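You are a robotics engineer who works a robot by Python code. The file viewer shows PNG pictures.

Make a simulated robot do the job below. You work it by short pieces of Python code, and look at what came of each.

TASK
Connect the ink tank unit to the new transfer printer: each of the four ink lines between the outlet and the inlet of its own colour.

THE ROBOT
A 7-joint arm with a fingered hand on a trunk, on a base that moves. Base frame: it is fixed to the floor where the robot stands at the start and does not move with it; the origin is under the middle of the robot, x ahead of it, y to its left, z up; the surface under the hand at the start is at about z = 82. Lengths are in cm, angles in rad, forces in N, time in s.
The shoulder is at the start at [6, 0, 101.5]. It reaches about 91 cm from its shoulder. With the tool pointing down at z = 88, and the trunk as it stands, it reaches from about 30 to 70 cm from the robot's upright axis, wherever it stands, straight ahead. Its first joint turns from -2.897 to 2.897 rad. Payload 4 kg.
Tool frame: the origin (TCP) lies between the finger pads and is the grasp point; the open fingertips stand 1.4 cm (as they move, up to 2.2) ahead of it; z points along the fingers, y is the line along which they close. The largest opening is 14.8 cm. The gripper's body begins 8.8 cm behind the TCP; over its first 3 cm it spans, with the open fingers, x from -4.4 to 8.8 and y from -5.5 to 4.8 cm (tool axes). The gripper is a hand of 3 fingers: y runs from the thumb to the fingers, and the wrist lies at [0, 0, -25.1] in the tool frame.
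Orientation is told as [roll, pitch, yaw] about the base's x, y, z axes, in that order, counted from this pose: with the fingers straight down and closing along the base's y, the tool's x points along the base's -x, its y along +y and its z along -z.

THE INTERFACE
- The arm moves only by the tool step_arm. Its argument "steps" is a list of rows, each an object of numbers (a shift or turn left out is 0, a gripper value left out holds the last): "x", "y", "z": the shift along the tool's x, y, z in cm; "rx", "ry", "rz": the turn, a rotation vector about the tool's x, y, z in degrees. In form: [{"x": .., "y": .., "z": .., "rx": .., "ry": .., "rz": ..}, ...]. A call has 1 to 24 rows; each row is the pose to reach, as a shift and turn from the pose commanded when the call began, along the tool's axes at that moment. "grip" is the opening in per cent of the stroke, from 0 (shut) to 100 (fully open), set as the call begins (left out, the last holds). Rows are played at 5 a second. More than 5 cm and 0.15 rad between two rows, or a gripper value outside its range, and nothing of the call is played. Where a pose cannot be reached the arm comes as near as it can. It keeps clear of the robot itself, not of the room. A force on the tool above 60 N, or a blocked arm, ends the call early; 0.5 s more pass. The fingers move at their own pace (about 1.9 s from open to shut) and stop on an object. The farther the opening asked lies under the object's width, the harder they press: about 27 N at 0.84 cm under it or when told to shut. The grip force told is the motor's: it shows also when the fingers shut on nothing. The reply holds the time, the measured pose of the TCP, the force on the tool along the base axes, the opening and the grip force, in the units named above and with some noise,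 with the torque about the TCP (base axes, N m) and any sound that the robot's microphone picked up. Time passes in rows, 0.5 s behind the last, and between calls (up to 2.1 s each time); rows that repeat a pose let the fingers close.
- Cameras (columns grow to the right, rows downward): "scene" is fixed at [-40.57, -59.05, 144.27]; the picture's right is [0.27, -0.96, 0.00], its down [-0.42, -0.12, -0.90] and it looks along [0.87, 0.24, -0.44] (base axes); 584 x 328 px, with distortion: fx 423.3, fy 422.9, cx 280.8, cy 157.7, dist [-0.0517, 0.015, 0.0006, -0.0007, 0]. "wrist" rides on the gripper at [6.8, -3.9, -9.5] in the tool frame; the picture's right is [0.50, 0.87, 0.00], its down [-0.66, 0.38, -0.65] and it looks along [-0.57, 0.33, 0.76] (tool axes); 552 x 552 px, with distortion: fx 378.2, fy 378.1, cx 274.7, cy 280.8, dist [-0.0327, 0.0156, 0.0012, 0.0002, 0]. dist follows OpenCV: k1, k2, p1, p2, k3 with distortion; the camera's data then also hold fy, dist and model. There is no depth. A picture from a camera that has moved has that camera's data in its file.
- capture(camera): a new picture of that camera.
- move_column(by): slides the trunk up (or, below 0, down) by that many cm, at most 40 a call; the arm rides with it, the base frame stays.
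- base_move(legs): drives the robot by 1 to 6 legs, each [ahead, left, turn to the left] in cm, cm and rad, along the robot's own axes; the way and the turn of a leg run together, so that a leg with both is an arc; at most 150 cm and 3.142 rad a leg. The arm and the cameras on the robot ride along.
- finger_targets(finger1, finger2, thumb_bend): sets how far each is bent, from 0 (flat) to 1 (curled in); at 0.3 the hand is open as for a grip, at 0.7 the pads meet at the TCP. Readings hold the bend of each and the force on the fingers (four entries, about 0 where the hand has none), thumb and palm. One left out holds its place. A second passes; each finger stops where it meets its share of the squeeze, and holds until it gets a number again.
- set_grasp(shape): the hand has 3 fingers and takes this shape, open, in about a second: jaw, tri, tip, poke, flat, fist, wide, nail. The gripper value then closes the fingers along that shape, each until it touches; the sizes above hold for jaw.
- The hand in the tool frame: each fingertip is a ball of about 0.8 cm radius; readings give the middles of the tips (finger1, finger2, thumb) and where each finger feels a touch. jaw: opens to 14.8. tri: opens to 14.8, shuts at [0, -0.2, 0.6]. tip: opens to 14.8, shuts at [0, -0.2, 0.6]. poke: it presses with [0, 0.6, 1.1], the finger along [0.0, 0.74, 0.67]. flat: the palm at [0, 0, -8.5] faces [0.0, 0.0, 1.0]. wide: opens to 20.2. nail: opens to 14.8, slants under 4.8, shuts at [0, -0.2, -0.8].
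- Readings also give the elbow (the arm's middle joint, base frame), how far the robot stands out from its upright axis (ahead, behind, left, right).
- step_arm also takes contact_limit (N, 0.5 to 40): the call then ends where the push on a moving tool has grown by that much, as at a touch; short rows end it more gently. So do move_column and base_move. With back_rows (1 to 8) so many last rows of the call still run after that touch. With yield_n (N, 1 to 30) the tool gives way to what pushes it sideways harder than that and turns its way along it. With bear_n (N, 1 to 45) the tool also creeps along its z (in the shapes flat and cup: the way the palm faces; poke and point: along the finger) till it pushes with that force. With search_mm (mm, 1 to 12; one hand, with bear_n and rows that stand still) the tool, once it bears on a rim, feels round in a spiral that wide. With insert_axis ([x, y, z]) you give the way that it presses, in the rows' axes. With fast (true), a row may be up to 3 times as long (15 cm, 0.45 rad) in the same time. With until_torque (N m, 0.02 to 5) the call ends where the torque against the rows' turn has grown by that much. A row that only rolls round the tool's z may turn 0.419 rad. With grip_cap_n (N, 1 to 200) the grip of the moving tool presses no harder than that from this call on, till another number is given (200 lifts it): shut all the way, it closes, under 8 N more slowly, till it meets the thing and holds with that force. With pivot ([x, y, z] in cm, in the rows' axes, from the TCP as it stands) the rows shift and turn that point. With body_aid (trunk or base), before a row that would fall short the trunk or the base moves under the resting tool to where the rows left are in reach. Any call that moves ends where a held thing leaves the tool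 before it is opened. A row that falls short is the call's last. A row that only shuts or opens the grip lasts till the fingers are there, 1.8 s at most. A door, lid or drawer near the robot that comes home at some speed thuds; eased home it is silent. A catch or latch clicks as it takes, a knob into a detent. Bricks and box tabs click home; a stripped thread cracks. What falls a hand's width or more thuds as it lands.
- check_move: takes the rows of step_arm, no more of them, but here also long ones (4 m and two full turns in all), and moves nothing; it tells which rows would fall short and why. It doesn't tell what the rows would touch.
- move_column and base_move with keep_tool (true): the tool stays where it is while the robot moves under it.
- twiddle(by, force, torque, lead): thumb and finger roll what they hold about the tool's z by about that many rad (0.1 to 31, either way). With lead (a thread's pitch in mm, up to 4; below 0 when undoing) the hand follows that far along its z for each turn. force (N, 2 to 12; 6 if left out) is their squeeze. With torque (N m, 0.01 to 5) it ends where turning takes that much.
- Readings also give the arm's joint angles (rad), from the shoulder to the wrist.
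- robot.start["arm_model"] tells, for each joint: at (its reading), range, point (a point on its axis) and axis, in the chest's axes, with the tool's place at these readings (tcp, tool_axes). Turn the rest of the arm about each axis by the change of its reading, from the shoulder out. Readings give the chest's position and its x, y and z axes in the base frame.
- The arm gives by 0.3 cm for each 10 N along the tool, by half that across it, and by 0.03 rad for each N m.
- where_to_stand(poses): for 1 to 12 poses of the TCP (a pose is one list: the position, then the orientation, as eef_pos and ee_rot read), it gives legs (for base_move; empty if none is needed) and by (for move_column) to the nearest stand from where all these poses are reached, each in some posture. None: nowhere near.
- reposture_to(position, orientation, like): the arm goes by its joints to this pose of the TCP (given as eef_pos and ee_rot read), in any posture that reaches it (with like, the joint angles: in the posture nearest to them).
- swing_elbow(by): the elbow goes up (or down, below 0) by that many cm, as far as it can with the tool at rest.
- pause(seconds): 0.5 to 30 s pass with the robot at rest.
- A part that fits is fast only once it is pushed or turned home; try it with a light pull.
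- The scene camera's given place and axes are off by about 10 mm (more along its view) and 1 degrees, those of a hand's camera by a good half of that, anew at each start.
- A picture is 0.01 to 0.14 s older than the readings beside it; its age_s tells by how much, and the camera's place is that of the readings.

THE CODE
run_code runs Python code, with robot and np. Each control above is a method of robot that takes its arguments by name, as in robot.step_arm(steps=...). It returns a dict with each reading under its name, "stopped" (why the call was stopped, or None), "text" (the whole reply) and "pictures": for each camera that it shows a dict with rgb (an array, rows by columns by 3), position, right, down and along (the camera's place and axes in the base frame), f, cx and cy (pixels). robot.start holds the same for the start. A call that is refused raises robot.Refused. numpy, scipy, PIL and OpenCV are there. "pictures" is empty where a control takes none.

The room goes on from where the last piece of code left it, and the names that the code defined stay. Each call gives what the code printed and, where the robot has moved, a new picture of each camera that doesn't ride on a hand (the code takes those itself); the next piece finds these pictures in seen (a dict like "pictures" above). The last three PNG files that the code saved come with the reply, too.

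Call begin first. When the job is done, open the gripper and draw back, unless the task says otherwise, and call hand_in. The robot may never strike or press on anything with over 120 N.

Request:
begin()

```text
The code runs in /workdir/runs/start0.
time_s: 0.0
eef_pos: [33.13, -15.01, 115.38]
ee_rot: [0.0, 0.003, -0.001]
ft_force: [0.0, -0.1, 0.4]
torque: [0.01, -0.01, 0.0]
opening: 14.78
gripper_force: 0.0
shape: jaw
bend: [0.3, 0.3, 0.3]
finger forces: [0.0, 0.1, 0.0, 0.0, 0.0, 0.0]
fingertips: [[7.1, 4.04, 0.64], [-7.06, 4.1, 0.58], [0.05, -8.28, 0.57]]
joint angles: [-0.956, -0.415, -1.023, 1.665, -0.354, 1.693, -1.642]
elbow: [1.61, -11.64, 133.23]
trunk travel left (down, up): [-45.0, 14.0]
robot x, y, heading: [0.01, 0.41, 0.0]
stands out: [41.5, 28.5, 31.8, 26.1]
chest position: [0.04, 0.02, 101.5]
chest axes: [[1.0, 0.0, 0.0], [0.0, 1.0, 0.0], [0.0, 0.0, 1.0]]
at 0 s; pictures: scene
```

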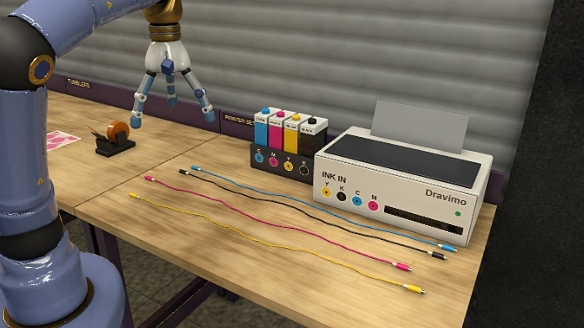

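```python
import numpy as np, cv2
from PIL import Image
print(robot.start.keys())
print(robot.start['arm_model'])
r=robot.capture(camera='wrist')
print(r.keys())
p=r['pictures']['wrist']; print({k:v for k,v in p.items() if k!='rgb'})
Image.fromarray(p['rgb']).resize((1104,1104),Image.LANCZOS).save('w.png')
r=robot.capture(camera='scene')
s=r['pictures']['scene']; print({k:v for k,v in s.items() if k!='rgb'})
Image.fromarray(s['rgb'][80:320,110:510]).resize((1600,960),Image.LANCZOS).save('s.png')
```

```text
dict_keys(['stopped', 'text', 'time_s', 'eef_pos', 'ee_rot', 'ft_force', 'torque', 'opening', 'gripper_force', 'shape', 'bend', 'finger forces', 'fingertips', 'joint angles', 'elbow', 'trunk travel left (down, up)', 'robot x, y, heading', 'stands out', 'chest position', 'chest axes', 'pictures', 'arm_model'])
{'at': [-0.95574, -0.41504, -1.02224, 1.66557, -0.35413, 1.69384, -1.64253], 'range': [[-2.86234, 2.86234], [-1.46608, 2.05949], [-2.56563, 2.56563], [0.03491, 2.56563], [-2.86234, 2.86234], [-2.00713, 2.00713], [-3.00197, 3.00197]], 'point': [[6.0, 0.0, -16.17], [6.0, 0.0, 0.02], [3.65, -3.33, 9.26], [1.72, -11.46, 31.59], [11.45, -13.43, 36.26], [33.22, -14.99, 38.96], [33.22, -14.99, 31.96]], 'axis': [[0.0, 0.0, -1.0], [-0.8167, 0.577, 0.0], [-0.2327, -0.3294, 0.9151], [0.0247, 0.9386, 0.3441], [0.9899, -0.071, 0.1228], [0.0716, 0.9974, 0.0], [0.0001, 0.0, -1.0]], 'slides': [False, False, False, False, False, False, False], 'tcp': [33.22, -14.99, 13.89], 'tool_axes': [[-1.0, -0.0001, -0.0001], [-0.0001, 1.0, 0.0], [0.0001, 0.0, -1.0]]}
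dict_keys(['stopped', 'text', 'taken', 'pictures'])
{'position': array([ 26.39, -18.76, 124.92]), 'right': array([-4.999e-01,  8.661e-01, -3.000e-04]), 'down': array([0.6547, 0.3781, 0.6546]), 'along': array([ 0.567 ,  0.3271, -0.756 ]), 'f': 378.2, 'cx': 274.7, 'cy': 280.8, 'fy': 378.1, 'dist': array([-0.0327,  0.0156,  0.0012,  0.0002,  0.    ]), 'model': 'radial', 'age_s': 0.051}
{'position': array([-40.57, -59.05, 144.27]), 'right': array([ 0.2673, -0.9636,  0.    ]), 'down': array([-0.4229, -0.1173, -0.8986]), 'along': array([ 0.8659,  0.2402, -0.4388]), 'f': 423.3, 'cx': 280.8, 'cy': 157.7, 'fy': 422.9, 'dist': array([-0.0517,  0.015 ,  0.0006, -0.0007,  0.    ]), 'model': 'radial', 'age_s': 0.053}
at 0 s; pictures: w.png, s.png
```

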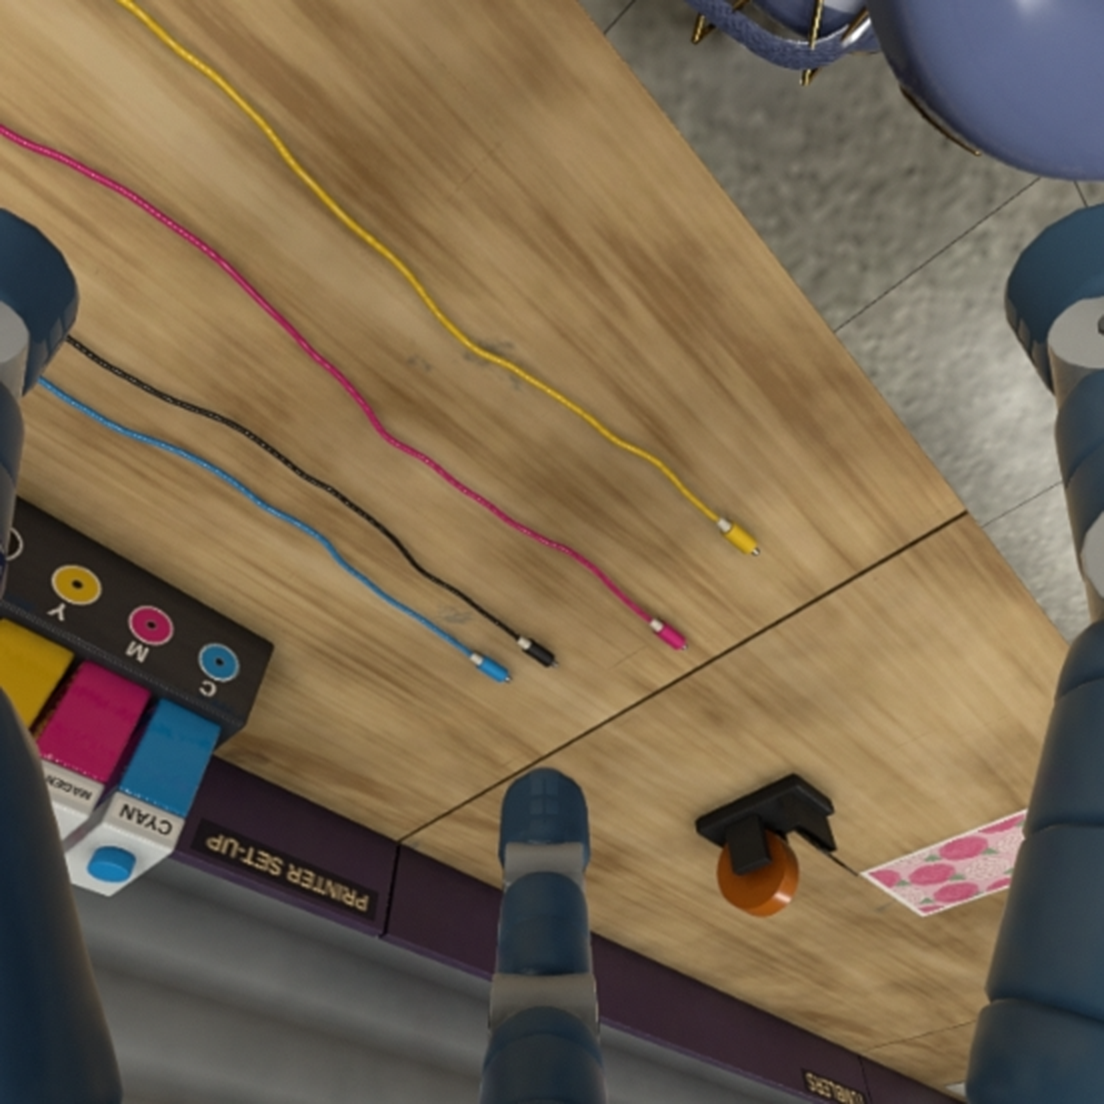

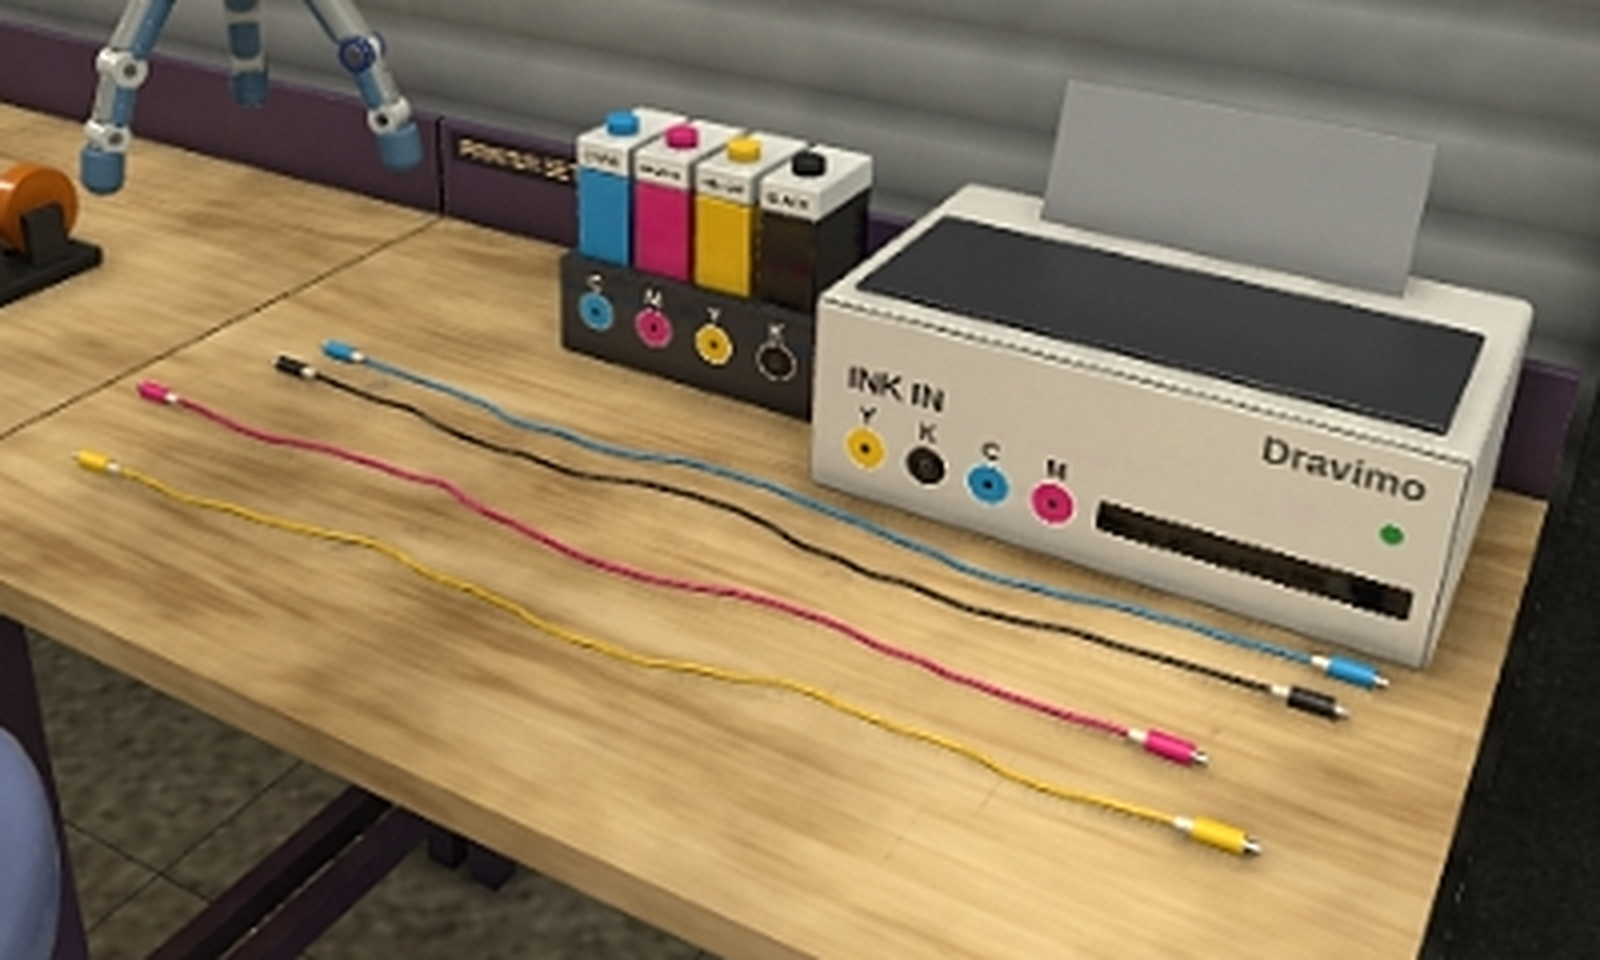

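```python
from scipy.spatial.transform import Rotation as Rot
np.set_printoptions(precision=2,suppress=True,linewidth=150)
def K(p): return np.array([[p['f'],0,p['cx']],[0,p['fy'],p['cy']],[0,0,1.]])
def ray(p,uv):
    n=cv2.undistortPoints(np.array(uv,float).reshape(1,1,2),K(p),np.array(p['dist'])).ravel()
    d=np.array(p['right'])*n[0]+np.array(p['down'])*n[1]+np.array(p['along'])
    return np.array(p['position'],float),d/np.linalg.norm(d)
def onz(p,uv,z):
    o,d=ray(p,uv); return o+d*(z-o[2])/d[2]
def proj(p,X):
    X=np.array(X,float).reshape(-1,3)-p['position']
    c=np.stack([X@p['right'],X@p['down'],X@p['along']],1)
    return cv2.projectPoints(c,np.zeros(3),np.zeros(3),K(p),np.array(p['dist']))[0].reshape(-1,2)
def tri(obs):
    A=np.zeros((3,3));b=np.zeros(3)
    rs=[ray(p,uv) for p,uv in obs]
    for o,d in rs:
        M=np.eye(3)-np.outer(d,d);A+=M;b+=M@o
    X=np.linalg.solve(A,b)
    return X,[round(float(np.linalg.norm(np.cross(X-o,d))),2) for o,d in rs]
w0=p;s0=s
S=lambda u,v:((u+.5)/4-.5+110,(v+.5)/4-.5+80)
W=lambda u,v:((u+.5)/2-.5,(v+.5)/2-.5)
for n,a,b in [('Y',(92,461),(740,539)),('M',(153,392),(672,637)),('K',(291,367),(540,653)),('C',(339,351),(493,670)),('sC',(596,312),(218,663)),('sM',(653,328),(150,625)),('sY',(713,344),(77,584))]:
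    print(n,tri([(s0,S(*a)),(w0,W(*b))]),onz(s0,S(*a),82.5),onz(w0,W(*b),82.5))
for n,a in [('Y',(1218,835)),('M',(1170,747)),('K',(1312,703)),('C',(1352,673)),('pr corner l',(812,482)),('pr corner r',(1424,668)),('tank l',(563,347)),('tank r',(810,420)),('edge',(0,585)),('edge',(860,958)),('edge r',(1420,958)),('edge r',(1548,500))]:
    print(n,onz(s0,S(*a),82.3))
```

```text
Y (array([50.95, 12.1 , 79.71]), [0.2, 0.2]) [46.98  8.78 82.5 ] [49.4 10.4 82.5]
M (array([63.39, 14.78, 78.58]), [0.27, 0.27]) [57.18 10.07 82.5 ] [60.21 12.2  82.5 ]
K (array([71.8 ,  6.45, 77.73]), [0.06, 0.06]) [63.71  1.81 82.5 ] [67.24  3.86 82.5 ]
C (array([76.26,  4.04, 77.43]), [0.22, 0.22]) [67.21 -0.61 82.5 ] [71.08  1.46 82.5 ]
sC (array([ 79.78, -18.6 ,  83.18]), [0.91, 0.91]) [ 79.41 -18.11  82.5 ] [ 81.97 -19.05  82.5 ]
sM (array([ 77.23, -24.28,  83.73]), [0.94, 0.94]) [ 77.82 -23.53  82.5 ] [ 80.12 -25.    82.5 ]
sY (array([ 75.13, -29.79,  84.05]), [0.9, 0.9]) [ 76.35 -28.97  82.5 ] [ 78.3  -30.82  82.5 ]
Y [ 30.01 -67.93  82.3 ]
M [ 36.38 -65.38  82.3 ]
K [ 42.34 -73.18  82.3 ]
C [ 45.81 -75.6   82.3 ]
pr corner l [ 58.25 -40.79  82.3 ]
pr corner r [ 47.39 -79.78  82.3 ]
tank l [ 73.01 -17.43  82.3 ]
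tank r [ 66.71 -38.89  82.3 ]
edge [32.35  6.02 82.3 ]
edge [ 17.2  -51.59  82.3 ]
edge r [ 23.97 -77.22  82.3 ]
edge r [ 69.26 -90.21  82.3 ]
at 0 s; pictures: none, as the robot has not moved
```

```python
import time
R0=np.diag([-1.,1,-1])
def Rof(e): return Rot.from_euler('xyz',e).as_matrix()@R0
def Eof(R): return Rot.from_matrix(R@R0.T).as_euler('xyz')
last=dict(robot.start)
def upd(r):
    global last
    if 'eef_pos' in r: last=r
    return r
def pose(): return np.array(last['eef_pos'],float),Rof(last['ee_rot'])
def brief(r=None):
    r=r or last
    print('t',r['time_s'],'pos',r['eef_pos'],'rot',r['ee_rot'],'F',r['ft_force'],'T',r['torque'],'op',r['opening'],'gf',r['gripper_force'],'ff',r['finger forces'],'stop',r['stopped'])
def cap(c='wrist'):
    return robot.capture(camera=c)['pictures'][c]
def show(p,name,box=None,sc=2):
    im=p['rgb']
    if box is not None: im=im[max(0,box[1]):box[3],max(0,box[0]):box[2]]
    Image.fromarray(im).resize((int(im.shape[1]*sc),int(im.shape[0]*sc)),Image.BICUBIC).save(name)
r=upd(robot.set_grasp(shape='nail')); print(r['text'])
ims=[];wims=[]
for g in [40,25,15,0]:
    r=upd(robot.step_arm(steps=[{}]*3,grip=g)); print(g,r['opening'],r['bend'],r['fingertips'], list(r['pictures'].keys()))
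    ims.append(cap('scene')['rgb'][0:140,110:230]); wims.append(cap()['rgb'])
print(r['text'])
Image.fromarray(np.hstack(ims)).resize((480*4,140*4),Image.BICUBIC).save('s.png')
Image.fromarray(np.vstack([np.hstack(wims[:2]),np.hstack(wims[2:])])).save('w.png')
```

```text
time_s: 0.9
eef_pos: [33.13, -15.01, 115.38]
ee_rot: [0.0, 0.003, -0.001]
ft_force: [0.0, 0.1, -0.5]
torque: [-0.01, 0.0, -0.01]
opening: 14.78
gripper_force: 0.0
shape: nail
bend: [0.3, 0.3, 0.3]
finger forces: [0.0, 0.0, 0.1, 0.0, 0.0, 0.0]
fingertips: [[7.1, 4.04, 0.64], [-7.06, 4.1, 0.58], [0.05, -8.28, 0.57]]
joint angles: [-0.956, -0.415, -1.023, 1.665, -0.354, 1.693, -1.642]
elbow: [1.61, -11.64, 133.23]
trunk travel left (down, up): [-45.0, 14.0]
robot x, y, heading: [0.01, 0.41, 0.0]
stands out: [41.5, 28.5, 31.8, 26.1]
chest position: [0.04, 0.02, 101.5]
chest axes: [[1.0, 0.0, 0.0], [0.0, 1.0, 0.0], [0.0, 0.0, 1.0]]
40 5.89 [0.57, 0.57, 0.46] [[3.05, 1.72, -0.11], [-3.11, 1.79, -0.17], [0.0, -3.65, -0.13]] []
25 3.74 [0.64, 0.64, 0.54] [[2.33, 1.38, -0.73], [-2.33, 1.43, -0.81], [0.03, -2.55, -0.81]] []
15 2.12 [0.7, 0.7, 0.57] [[1.54, 0.93, -0.83], [-1.7, 0.85, -0.83], [0.05, -1.91, -0.78]] []
0 0.0 [0.75, 0.75, 0.84] [[0.48, 0.31, -0.81], [-0.51, 0.3, -0.78], [-0.02, -0.62, -0.94]] []
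time_s: 8.0
eef_pos: [33.13, -15.01, 115.38]
ee_rot: [0.0, 0.003, -0.001]
ft_force: [0.6, 1.0, -0.3]
mean force: [0.23, 0.07, -0.13]
torque: [-0.01, 0.01, 0.01]
opening: 0.0
gripper_force: 27.6
shape: nail
bend: [0.75, 0.75, 0.84]
finger forces: [0.0, 0.1, 0.1, 0.1, 0.0, 0.1]
fingertips: [[0.48, 0.31, -0.81], [-0.51, 0.3, -0.78], [-0.02, -0.62, -0.94]]
joint angles: [-0.956, -0.415, -1.023, 1.665, -0.354, 1.693, -1.642]
elbow: [1.61, -11.64, 133.23]
joints allow a turn about the tool's z of: [4.887, -1.745]
trunk travel left (down, up): [-45.0, 14.0]
robot x, y, heading: [0.01, 0.41, 0.0]
stands out: [39.0, 28.5, 31.8, 26.1]
chest position: [0.04, 0.02, 101.5]
chest axes: [[1.0, 0.0, 0.0], [0.0, 1.0, 0.0], [0.0, 0.0, 1.0]]
at 8 s; pictures: scene, s.png, w.png
```

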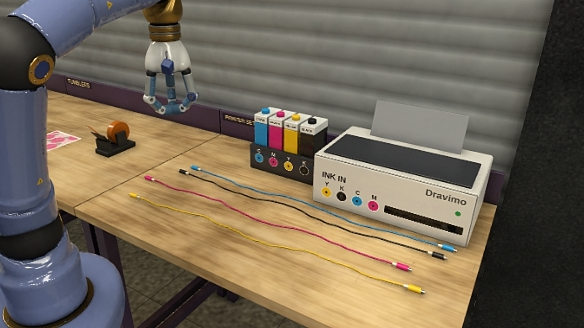

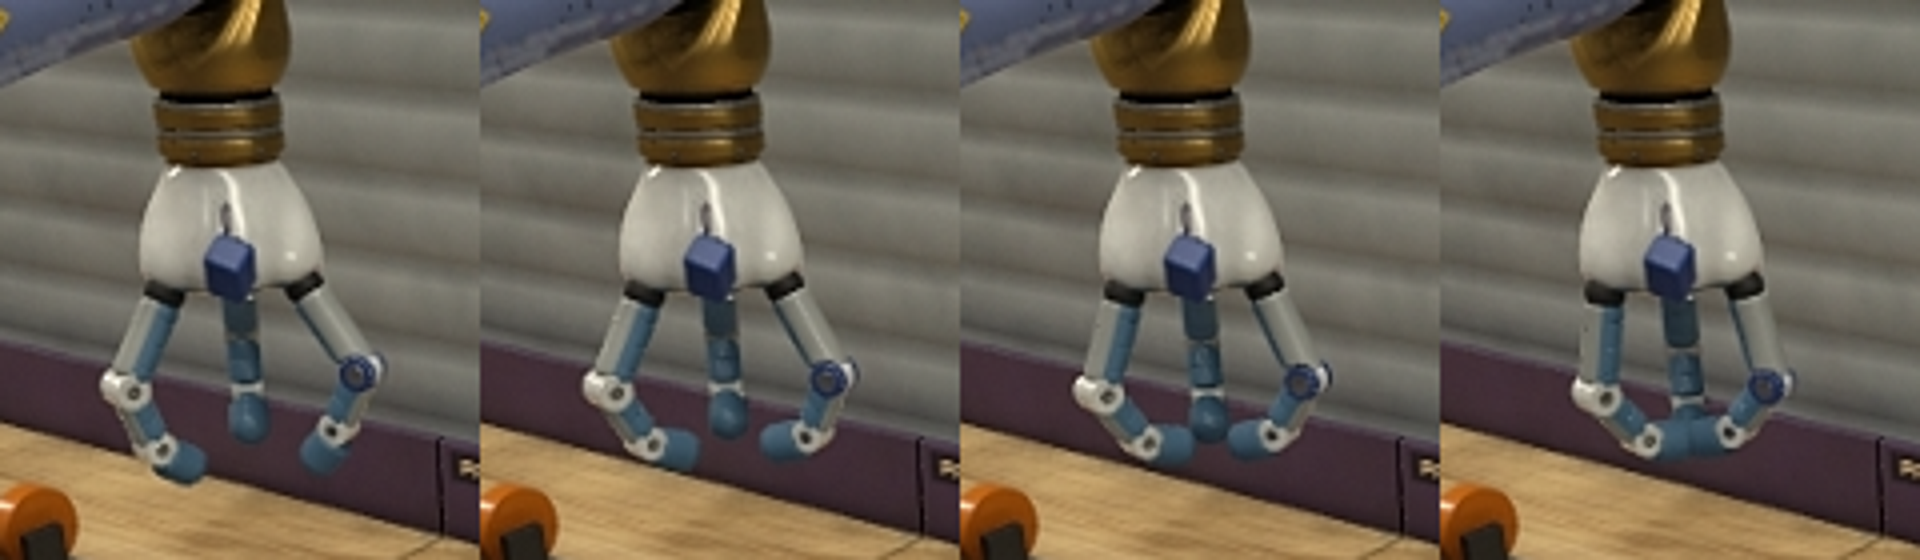

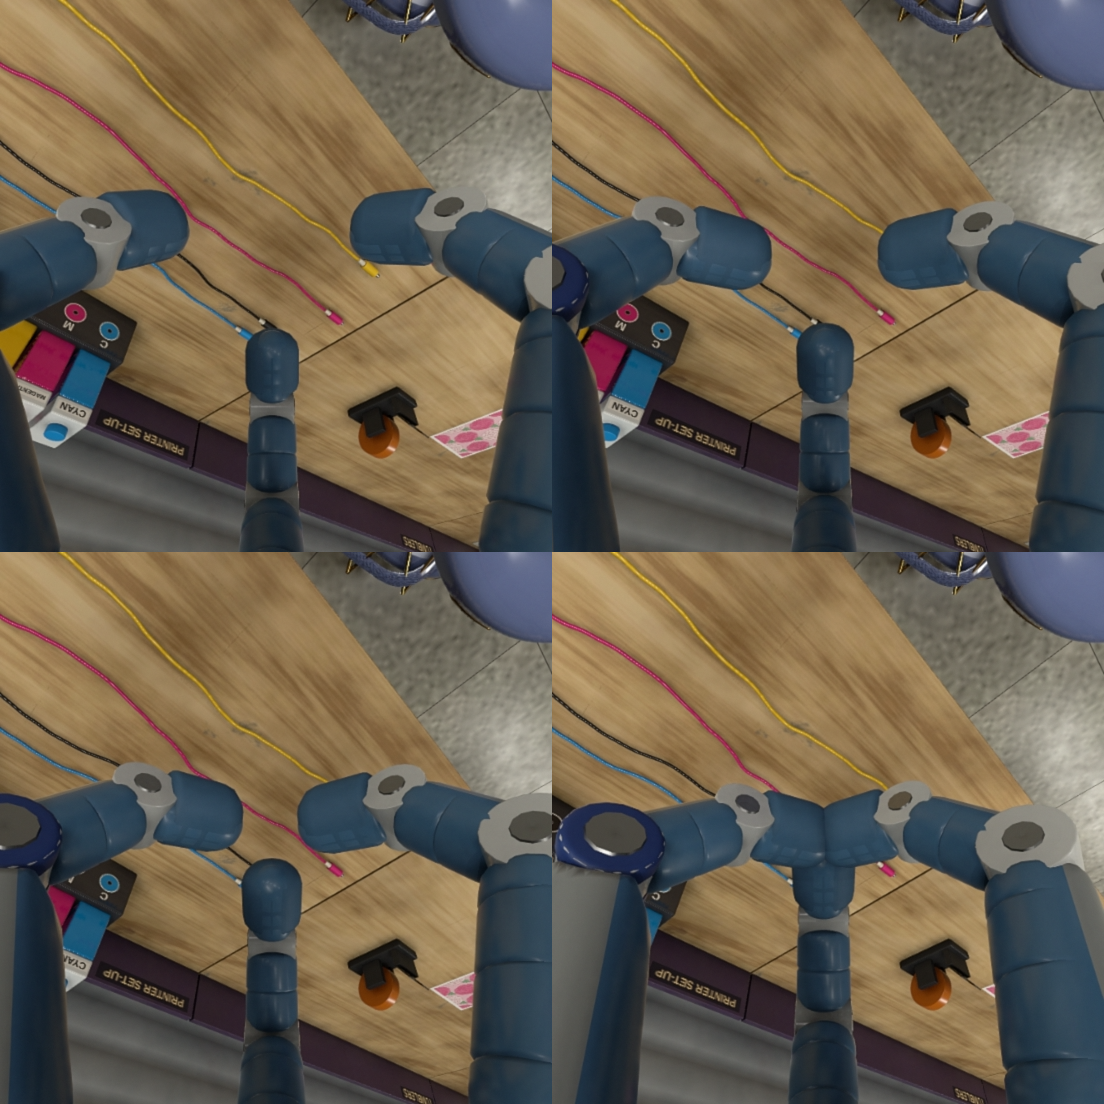

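```python
ims=[];wims=[]
for sh in ['jaw','tip']:
    r=upd(robot.set_grasp(shape=sh))
    for g in [25,12]:
        r=upd(robot.step_arm(steps=[{}]*3,grip=g)); print(sh,g,r['opening'],r['bend'],r['fingertips'])
        ims.append(cap('scene')['rgb'][0:140,110:230]); wims.append(cap()['rgb'])
Image.fromarray(np.hstack(ims)).resize((480*4,140*4),Image.BICUBIC).save('s.png')
Image.fromarray(np.vstack([np.hstack(wims[:2]),np.hstack(wims[2:])])).save('w.png')
```

```text
jaw 25 3.68 [0.61, 0.61, 0.6] [[2.24, 1.33, 0.63], [-2.18, 1.26, 0.64], [-0.02, -2.65, 0.6]]
jaw 12 1.77 [0.66, 0.66, 0.65] [[1.41, 0.74, 0.6], [-1.25, 0.76, 0.52], [-0.03, -1.6, 0.68]]
tip 25 3.71 [0.6, 0.6, 0.6] [[2.22, 1.32, 0.65], [-2.21, 1.34, 0.66], [0.02, -2.61, 0.6]]
tip 12 1.93 [0.66, 0.66, 0.65] [[1.38, 0.76, 0.47], [-1.46, 0.88, 0.46], [-0.02, -1.72, 0.61]]
at 19 s; pictures: scene, s.png, w.png
```

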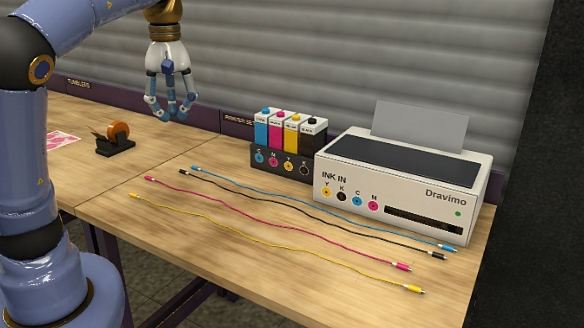

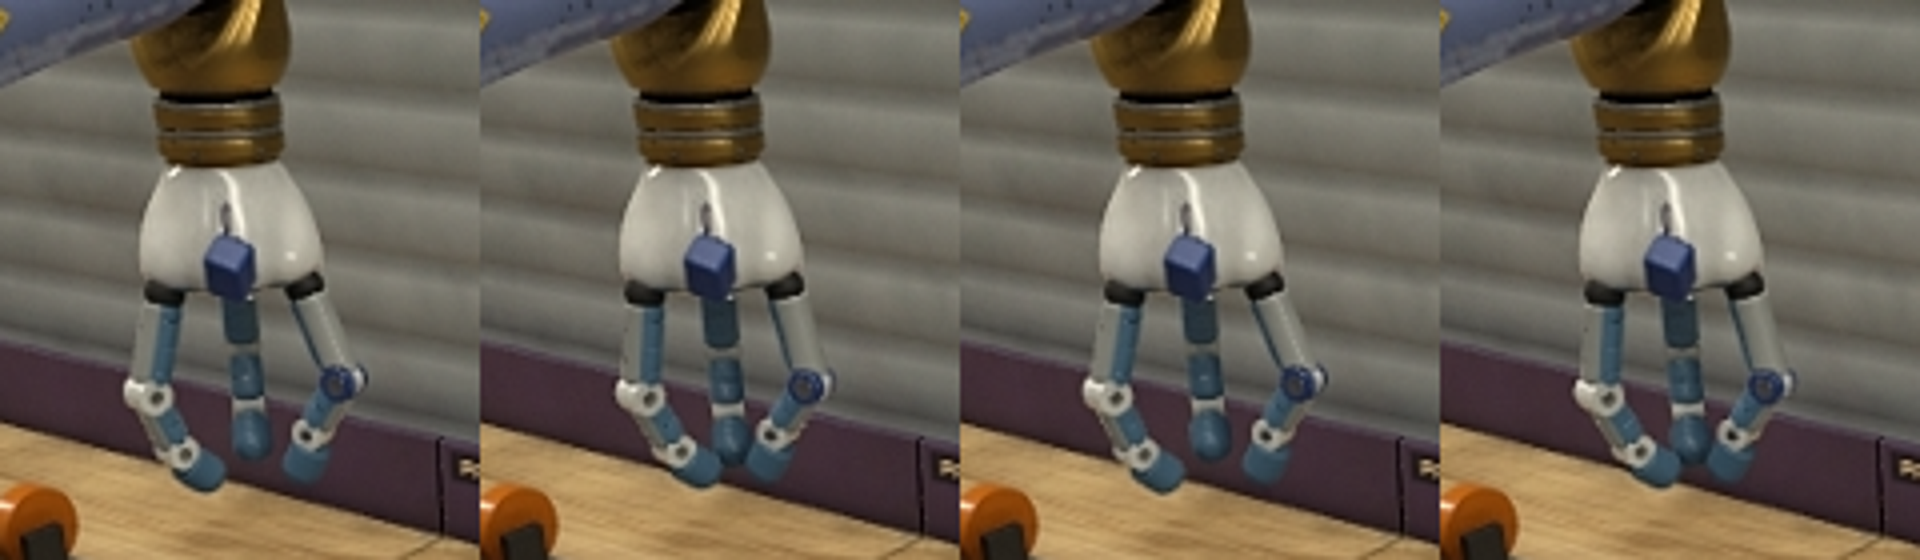

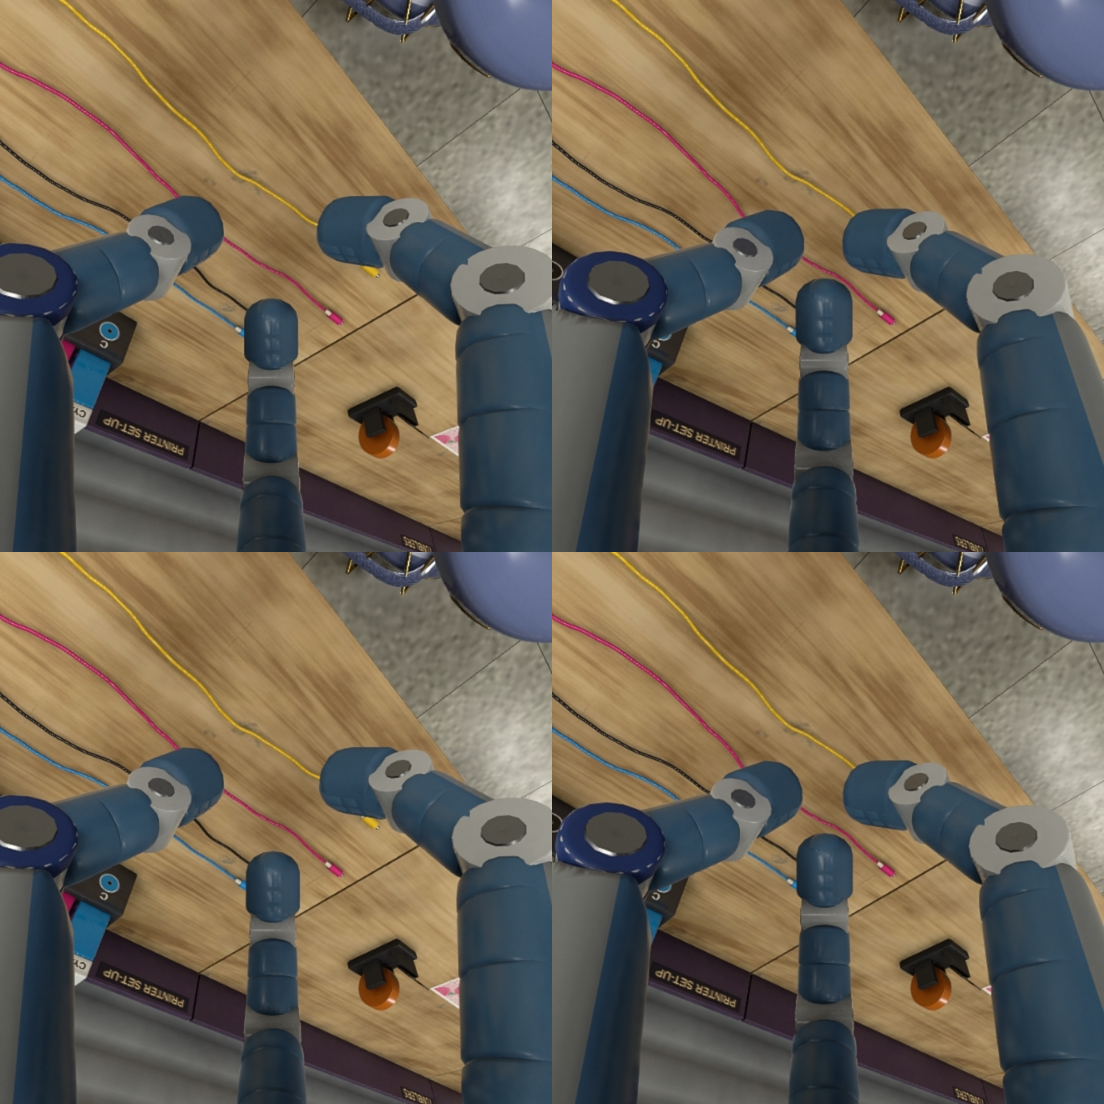

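```python
def rows_to(P,R,dl=4.0,da=0.13,P0=None,Rc=None,nmin=1):
    if P0 is None: P0,Rc=pose()
    d=Rc.T@(np.array(P,float)-P0); rv=Rot.from_matrix(Rc.T@R).as_rotvec()
    n=max(nmin,int(np.ceil(max(np.linalg.norm(d)/dl,np.linalg.norm(rv)/da))))
    return [dict(zip(['x','y','z','rx','ry','rz'],[float(v) for v in np.r_[d*k/n,np.degrees(rv)*k/n]])) for k in range(1,n+1)]
def goto(P,R=None,dl=4.0,da=0.13,hold=1,quiet=False,**kw):
    if R is None: R=pose()[1]
    for it in range(6):
        rows=rows_to(P,R,dl,da)
        done=len(rows)+hold<=24
        rows=rows+[rows[-1]]*hold if done else rows[:23]
        r=upd(robot.step_arm(steps=rows,**kw))
        if r['stopped'] or done: break
    P1,R1=pose()
    e=np.linalg.norm(P1-P); a=np.degrees(np.linalg.norm(Rot.from_matrix(R1.T@R).as_rotvec()))
    if not quiet or r['stopped'] or e>0.4: print('goto',np.array(P),'err %.2f cm %.1f deg'%(e,a),'stop',r['stopped'],'F',r['ft_force'])
    return r
def chk(P,R):
    P0,Rc=pose()
    d=Rc.T@(np.array(P,float)-P0); rv=Rot.from_matrix(Rc.T@R).as_rotvec()
    return robot.check_move(steps=[dict(zip(['x','y','z','rx','ry','rz'],[float(v) for v in np.r_[d,np.degrees(rv)]]))])['text']
views=[]
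def snap():
    p=cap(); p['P'],p['R']=pose(); p['tips']=np.array(last['fingertips']); views.append(p); return p
r=upd(robot.set_grasp(shape='jaw'))
snap()
for P,e in [([50,0,100],[0,0,0]),([55,8,96],[0,0,-0.7]),([56,4,97],[0,-0.25,0.7])]:
    goto(P,Rof(e)); snap(); print(last['joint angles'])
Image.fromarray(np.hstack([v['rgb'] for v in views[1:]])).save('w.png')
```

```text
goto [ 50   0 100] err 0.39 cm 0.2 deg stop None F [0.2, 0.3, -0.1]
[-0.848, 0.496, -1.154, 1.653, 0.468, 1.306, -1.96]
goto [55  8 96] err 0.31 cm 0.7 deg stop None F [0.4, -0.1, -0.1]
[-0.902, 0.756, -1.199, 1.515, 0.714, 1.353, -1.229]
goto [56  4 97] err 0.10 cm 0.6 deg stop None F [0.2, -0.3, 0.2]
[-0.653, 0.469, -0.874, 1.67, 0.628, 1.073, -2.693]
at 27 s; pictures: scene, w.png
```

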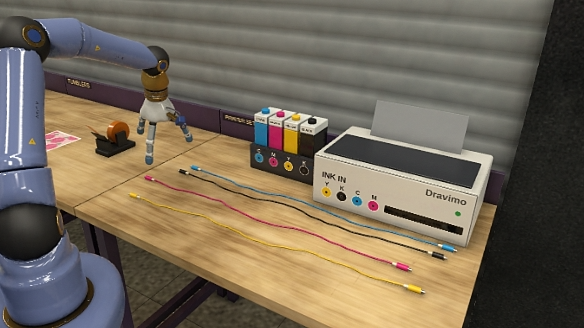

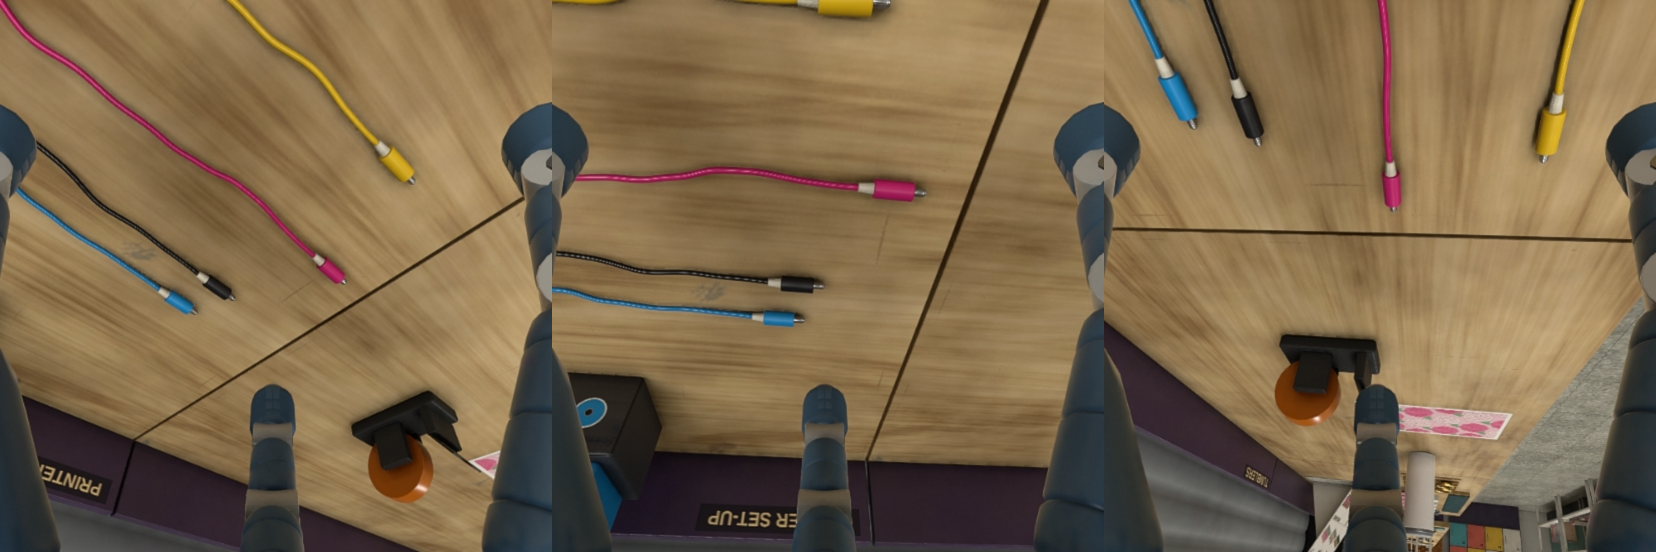

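```python
obsY=[(views[0],W(724,526)),(views[1],(383,149)),(views[3],(1556-1104,103))]
obsM=[(views[0],W(657,626)),(views[1],(318,260)),(views[2],(866-552,188)),(views[3],(1390-1104,168))]
obsK=[(views[0],W(525,643)),(views[1],(203,278)),(views[2],(775-552,283)),(views[3],(1239-1104,88))]
obsC=[(views[0],W(477,660)),(views[1],(164,292)),(views[2],(758-552,317)),(views[3],(1165-1104,67))]
for o in [obsY,obsM,obsK,obsC]: print(tri(o))
show(views[2],'w.png',(290,165,390,215),12)
show(views[3],'w2.png',(30,40,180,160),8)
```

```text
(array([48.55,  7.99, 83.38]), [0.07, 0.07, 0.03])
(array([58.87,  9.56, 83.51]), [0.13, 0.11, 0.12, 0.04])
(array([65.73,  1.72, 83.47]), [0.11, 0.1, 0.1, 0.11])
(array([69.27, -0.73, 83.45]), [0.25, 0.1, 0.13, 0.15])
at 27 s; pictures: w.png, w2.png
```

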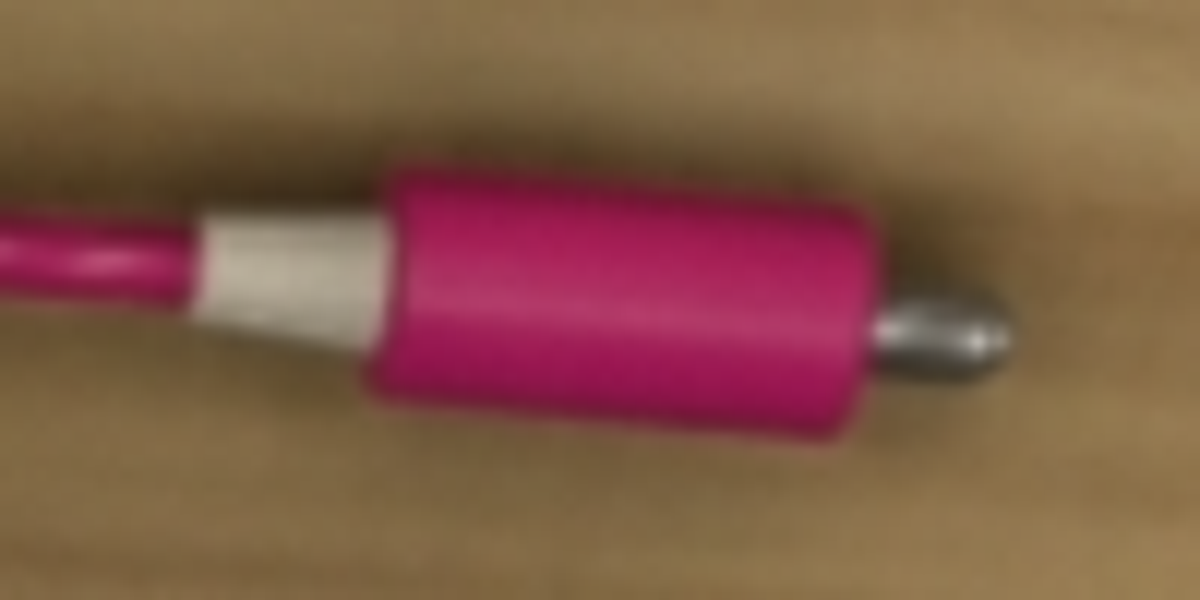

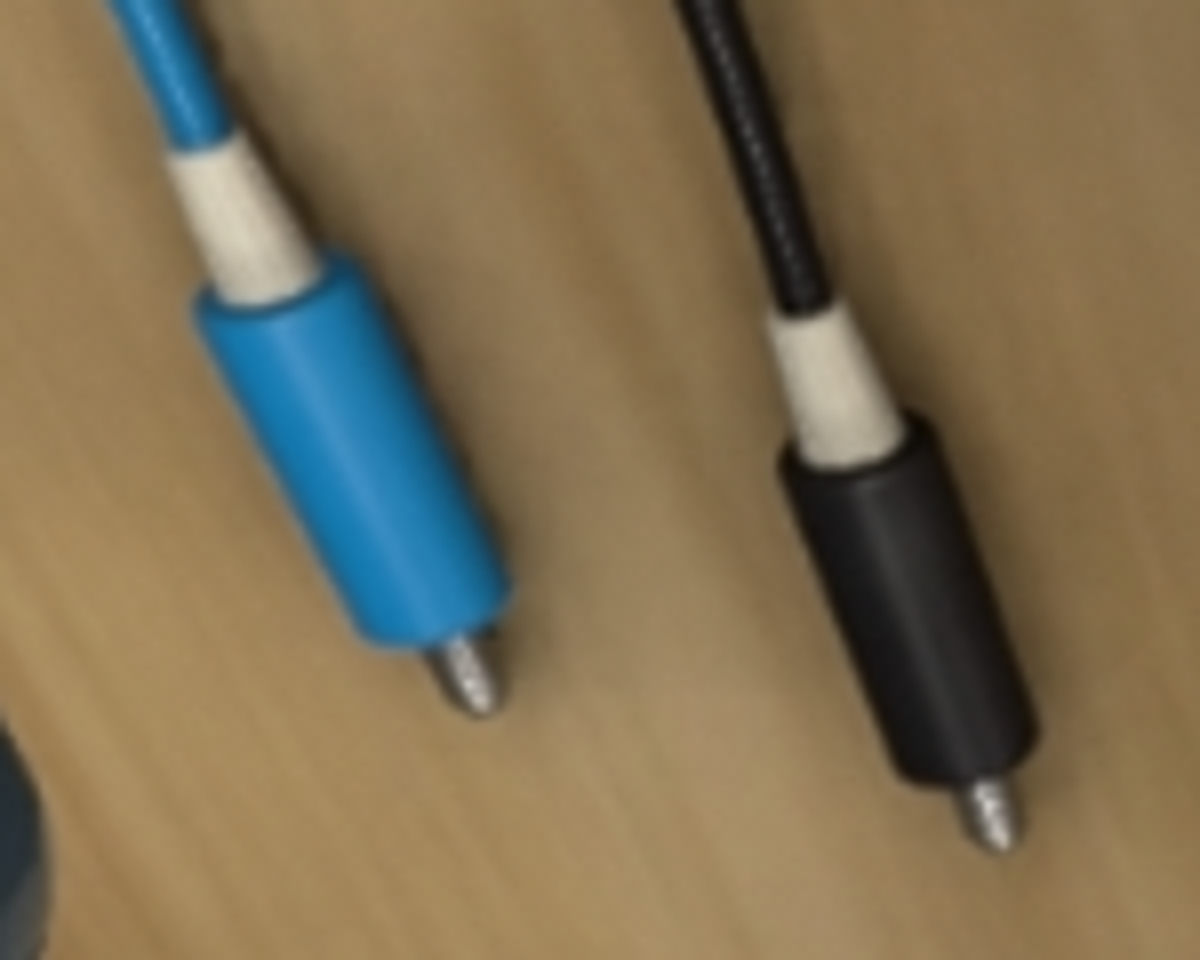

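```python
Z=lambda u,v,b,sc:((u+.5)/sc-.5+b[0],(v+.5)/sc-.5+b[1])
b=(290,165)
pts=[onz(views[2],Z(u,v,b,12),83.45) for u,v in [(197,262),(378,285),(860,325),(1018,340),(620,188),(602,420),(920,287),(912,385)]]
print(np.array(pts)); print([np.linalg.norm(pts[i]-pts[j]) for i,j in [(0,1),(1,2),(2,3),(4,5),(6,7)]])
for P,e in [([56,-14,98],[0,-0.2,-0.9]),([62,-22,93],[0.2,-0.3,-0.5]),([60,-28,100],[0,0,-0.2])]:
    goto(P,Rof(e),hold=2); snap(); print(last['joint angles'])
Image.fromarray(np.hstack([v['rgb'] for v in views[-3:]])).save('w.png')
```

```text
[[58.57  9.11 83.45]
 [58.87 10.05 83.45]
 [59.55 12.57 83.45]
 [59.78 13.4  83.45]
 [58.53 11.35 83.45]
 [59.88 11.17 83.45]
 [59.37 12.89 83.45]
 [59.96 12.84 83.45]]
[np.float64(0.9783082258407672), np.float64(2.610497197325518), np.float64(0.8673535101563136), np.float64(1.3667504040214713), np.float64(0.5846718557278975)]
goto [ 56 -14  98] err 0.29 cm 0.4 deg stop None F [0.2, -0.5, 0.2]
[-0.6, 0.754, -1.302, 1.546, 0.702, 1.208, -1.41]
goto [ 62 -22  93] err 0.13 cm 0.3 deg stop None F [-0.9, -0.9, -0.2]
[-0.124, 0.784, -0.948, 1.433, 0.988, 1.073, -2.126]
goto [ 60 -28 100] err 0.20 cm 0.3 deg stop None F [-0.5, -0.3, 0.0]
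[0.215, 0.997, -0.922, 0.63, 0.74, 1.707, -2.079]
at 33 s; pictures: scene, w.png
```

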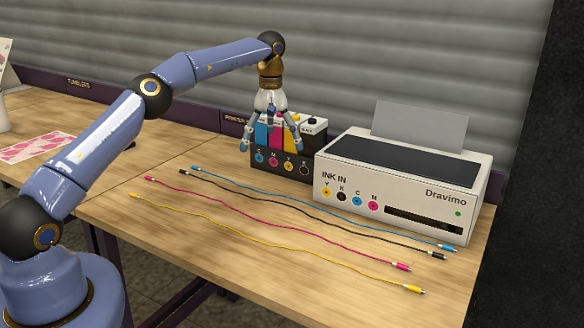

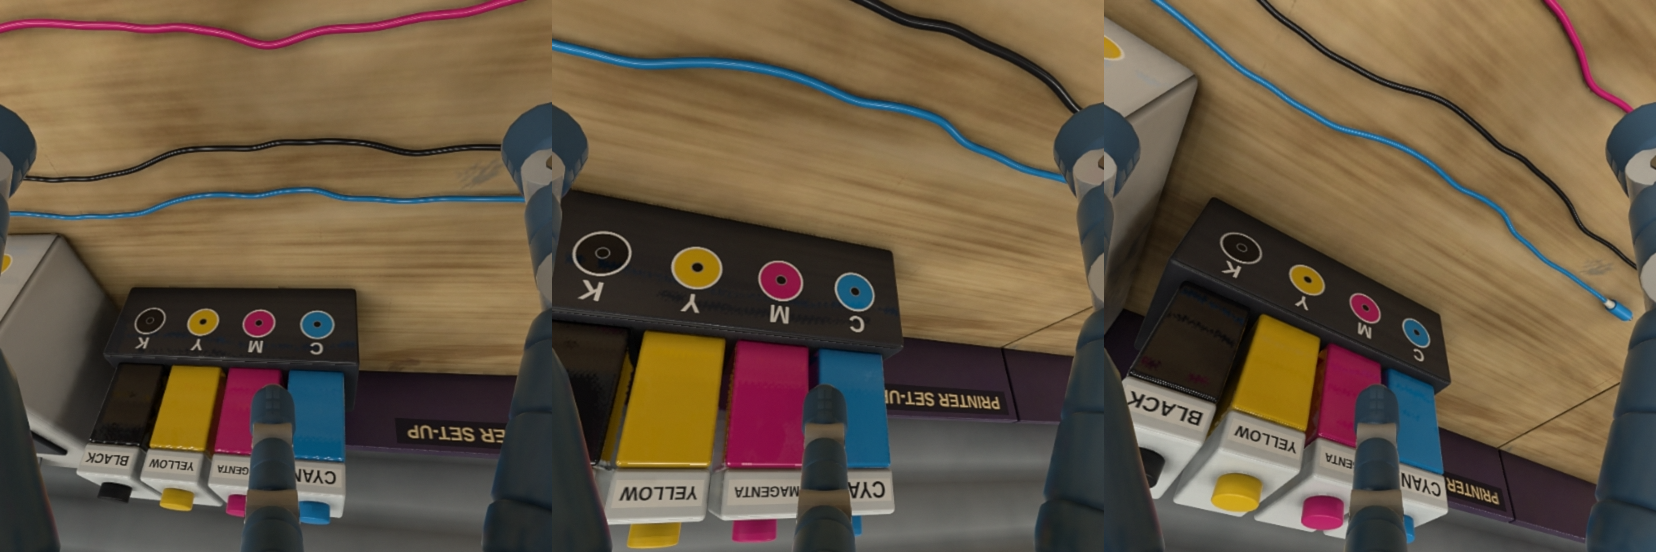

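```python
tk={'K':[(4,(150,320)),(5,(602-552,253)),(6,(1241-1104,247))],
'Y':[(0,W(77,584)),(4,(203,321)),(5,(697-552,267)),(6,(1306-1104,279))],
'M':[(0,W(150,625)),(4,(259,322)),(5,(781-552,280)),(6,(1364-1104,308))],
'C':[(0,W(218,663)),(2,(588-552,411)),(4,(317,324)),(5,(855-552,291)),(6,(1416-1104,333))]}
for k,o in tk.items(): print(k,tri([(views[i],uv) for i,uv in o]))
for P,e in [([46,-38,100],[0,-0.1,-0.9]),([46,-46,94],[0,-0.4,-0.6]),([42,-52,99],[0.1,0,-0.3])]:
    goto(P,Rof(e),hold=2); snap(); print(last['joint angles'])
Image.fromarray(np.hstack([v['rgb'] for v in views[-3:]])).save('w.png')
```

```text
K (array([ 71.14, -34.9 ,  86.89]), [0.05, 0.11, 0.07])
Y (array([ 72.81, -29.65,  86.82]), [0.16, 0.08, 0.13, 0.02])
M (array([ 74.49, -24.37,  86.75]), [0.16, 0.14, 0.09, 0.07])
C (array([ 75.77, -19.06,  86.9 ]), [0.27, 0.23, 0.09, 0.12, 0.12])
goto [ 46 -38 100] err 0.21 cm 0.2 deg stop None F [0.1, -0.5, -0.4]
[0.14, 0.794, -1.154, 1.255, 0.744, 1.417, -1.868]
goto [ 46 -46  94] err 0.16 cm 0.5 deg stop None F [0.1, 0.8, -0.2]
[0.3, 0.764, -0.97, 1.456, 0.956, 0.986, -2.443]
goto [ 42 -52  99] err 1.52 cm 5.3 deg stop None F [-0.6, -0.2, -0.1]
[0.827, 1.098, -0.843, 0.412, 0.845, 1.756, -2.335]
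at 37 s; pictures: scene, w.png
```

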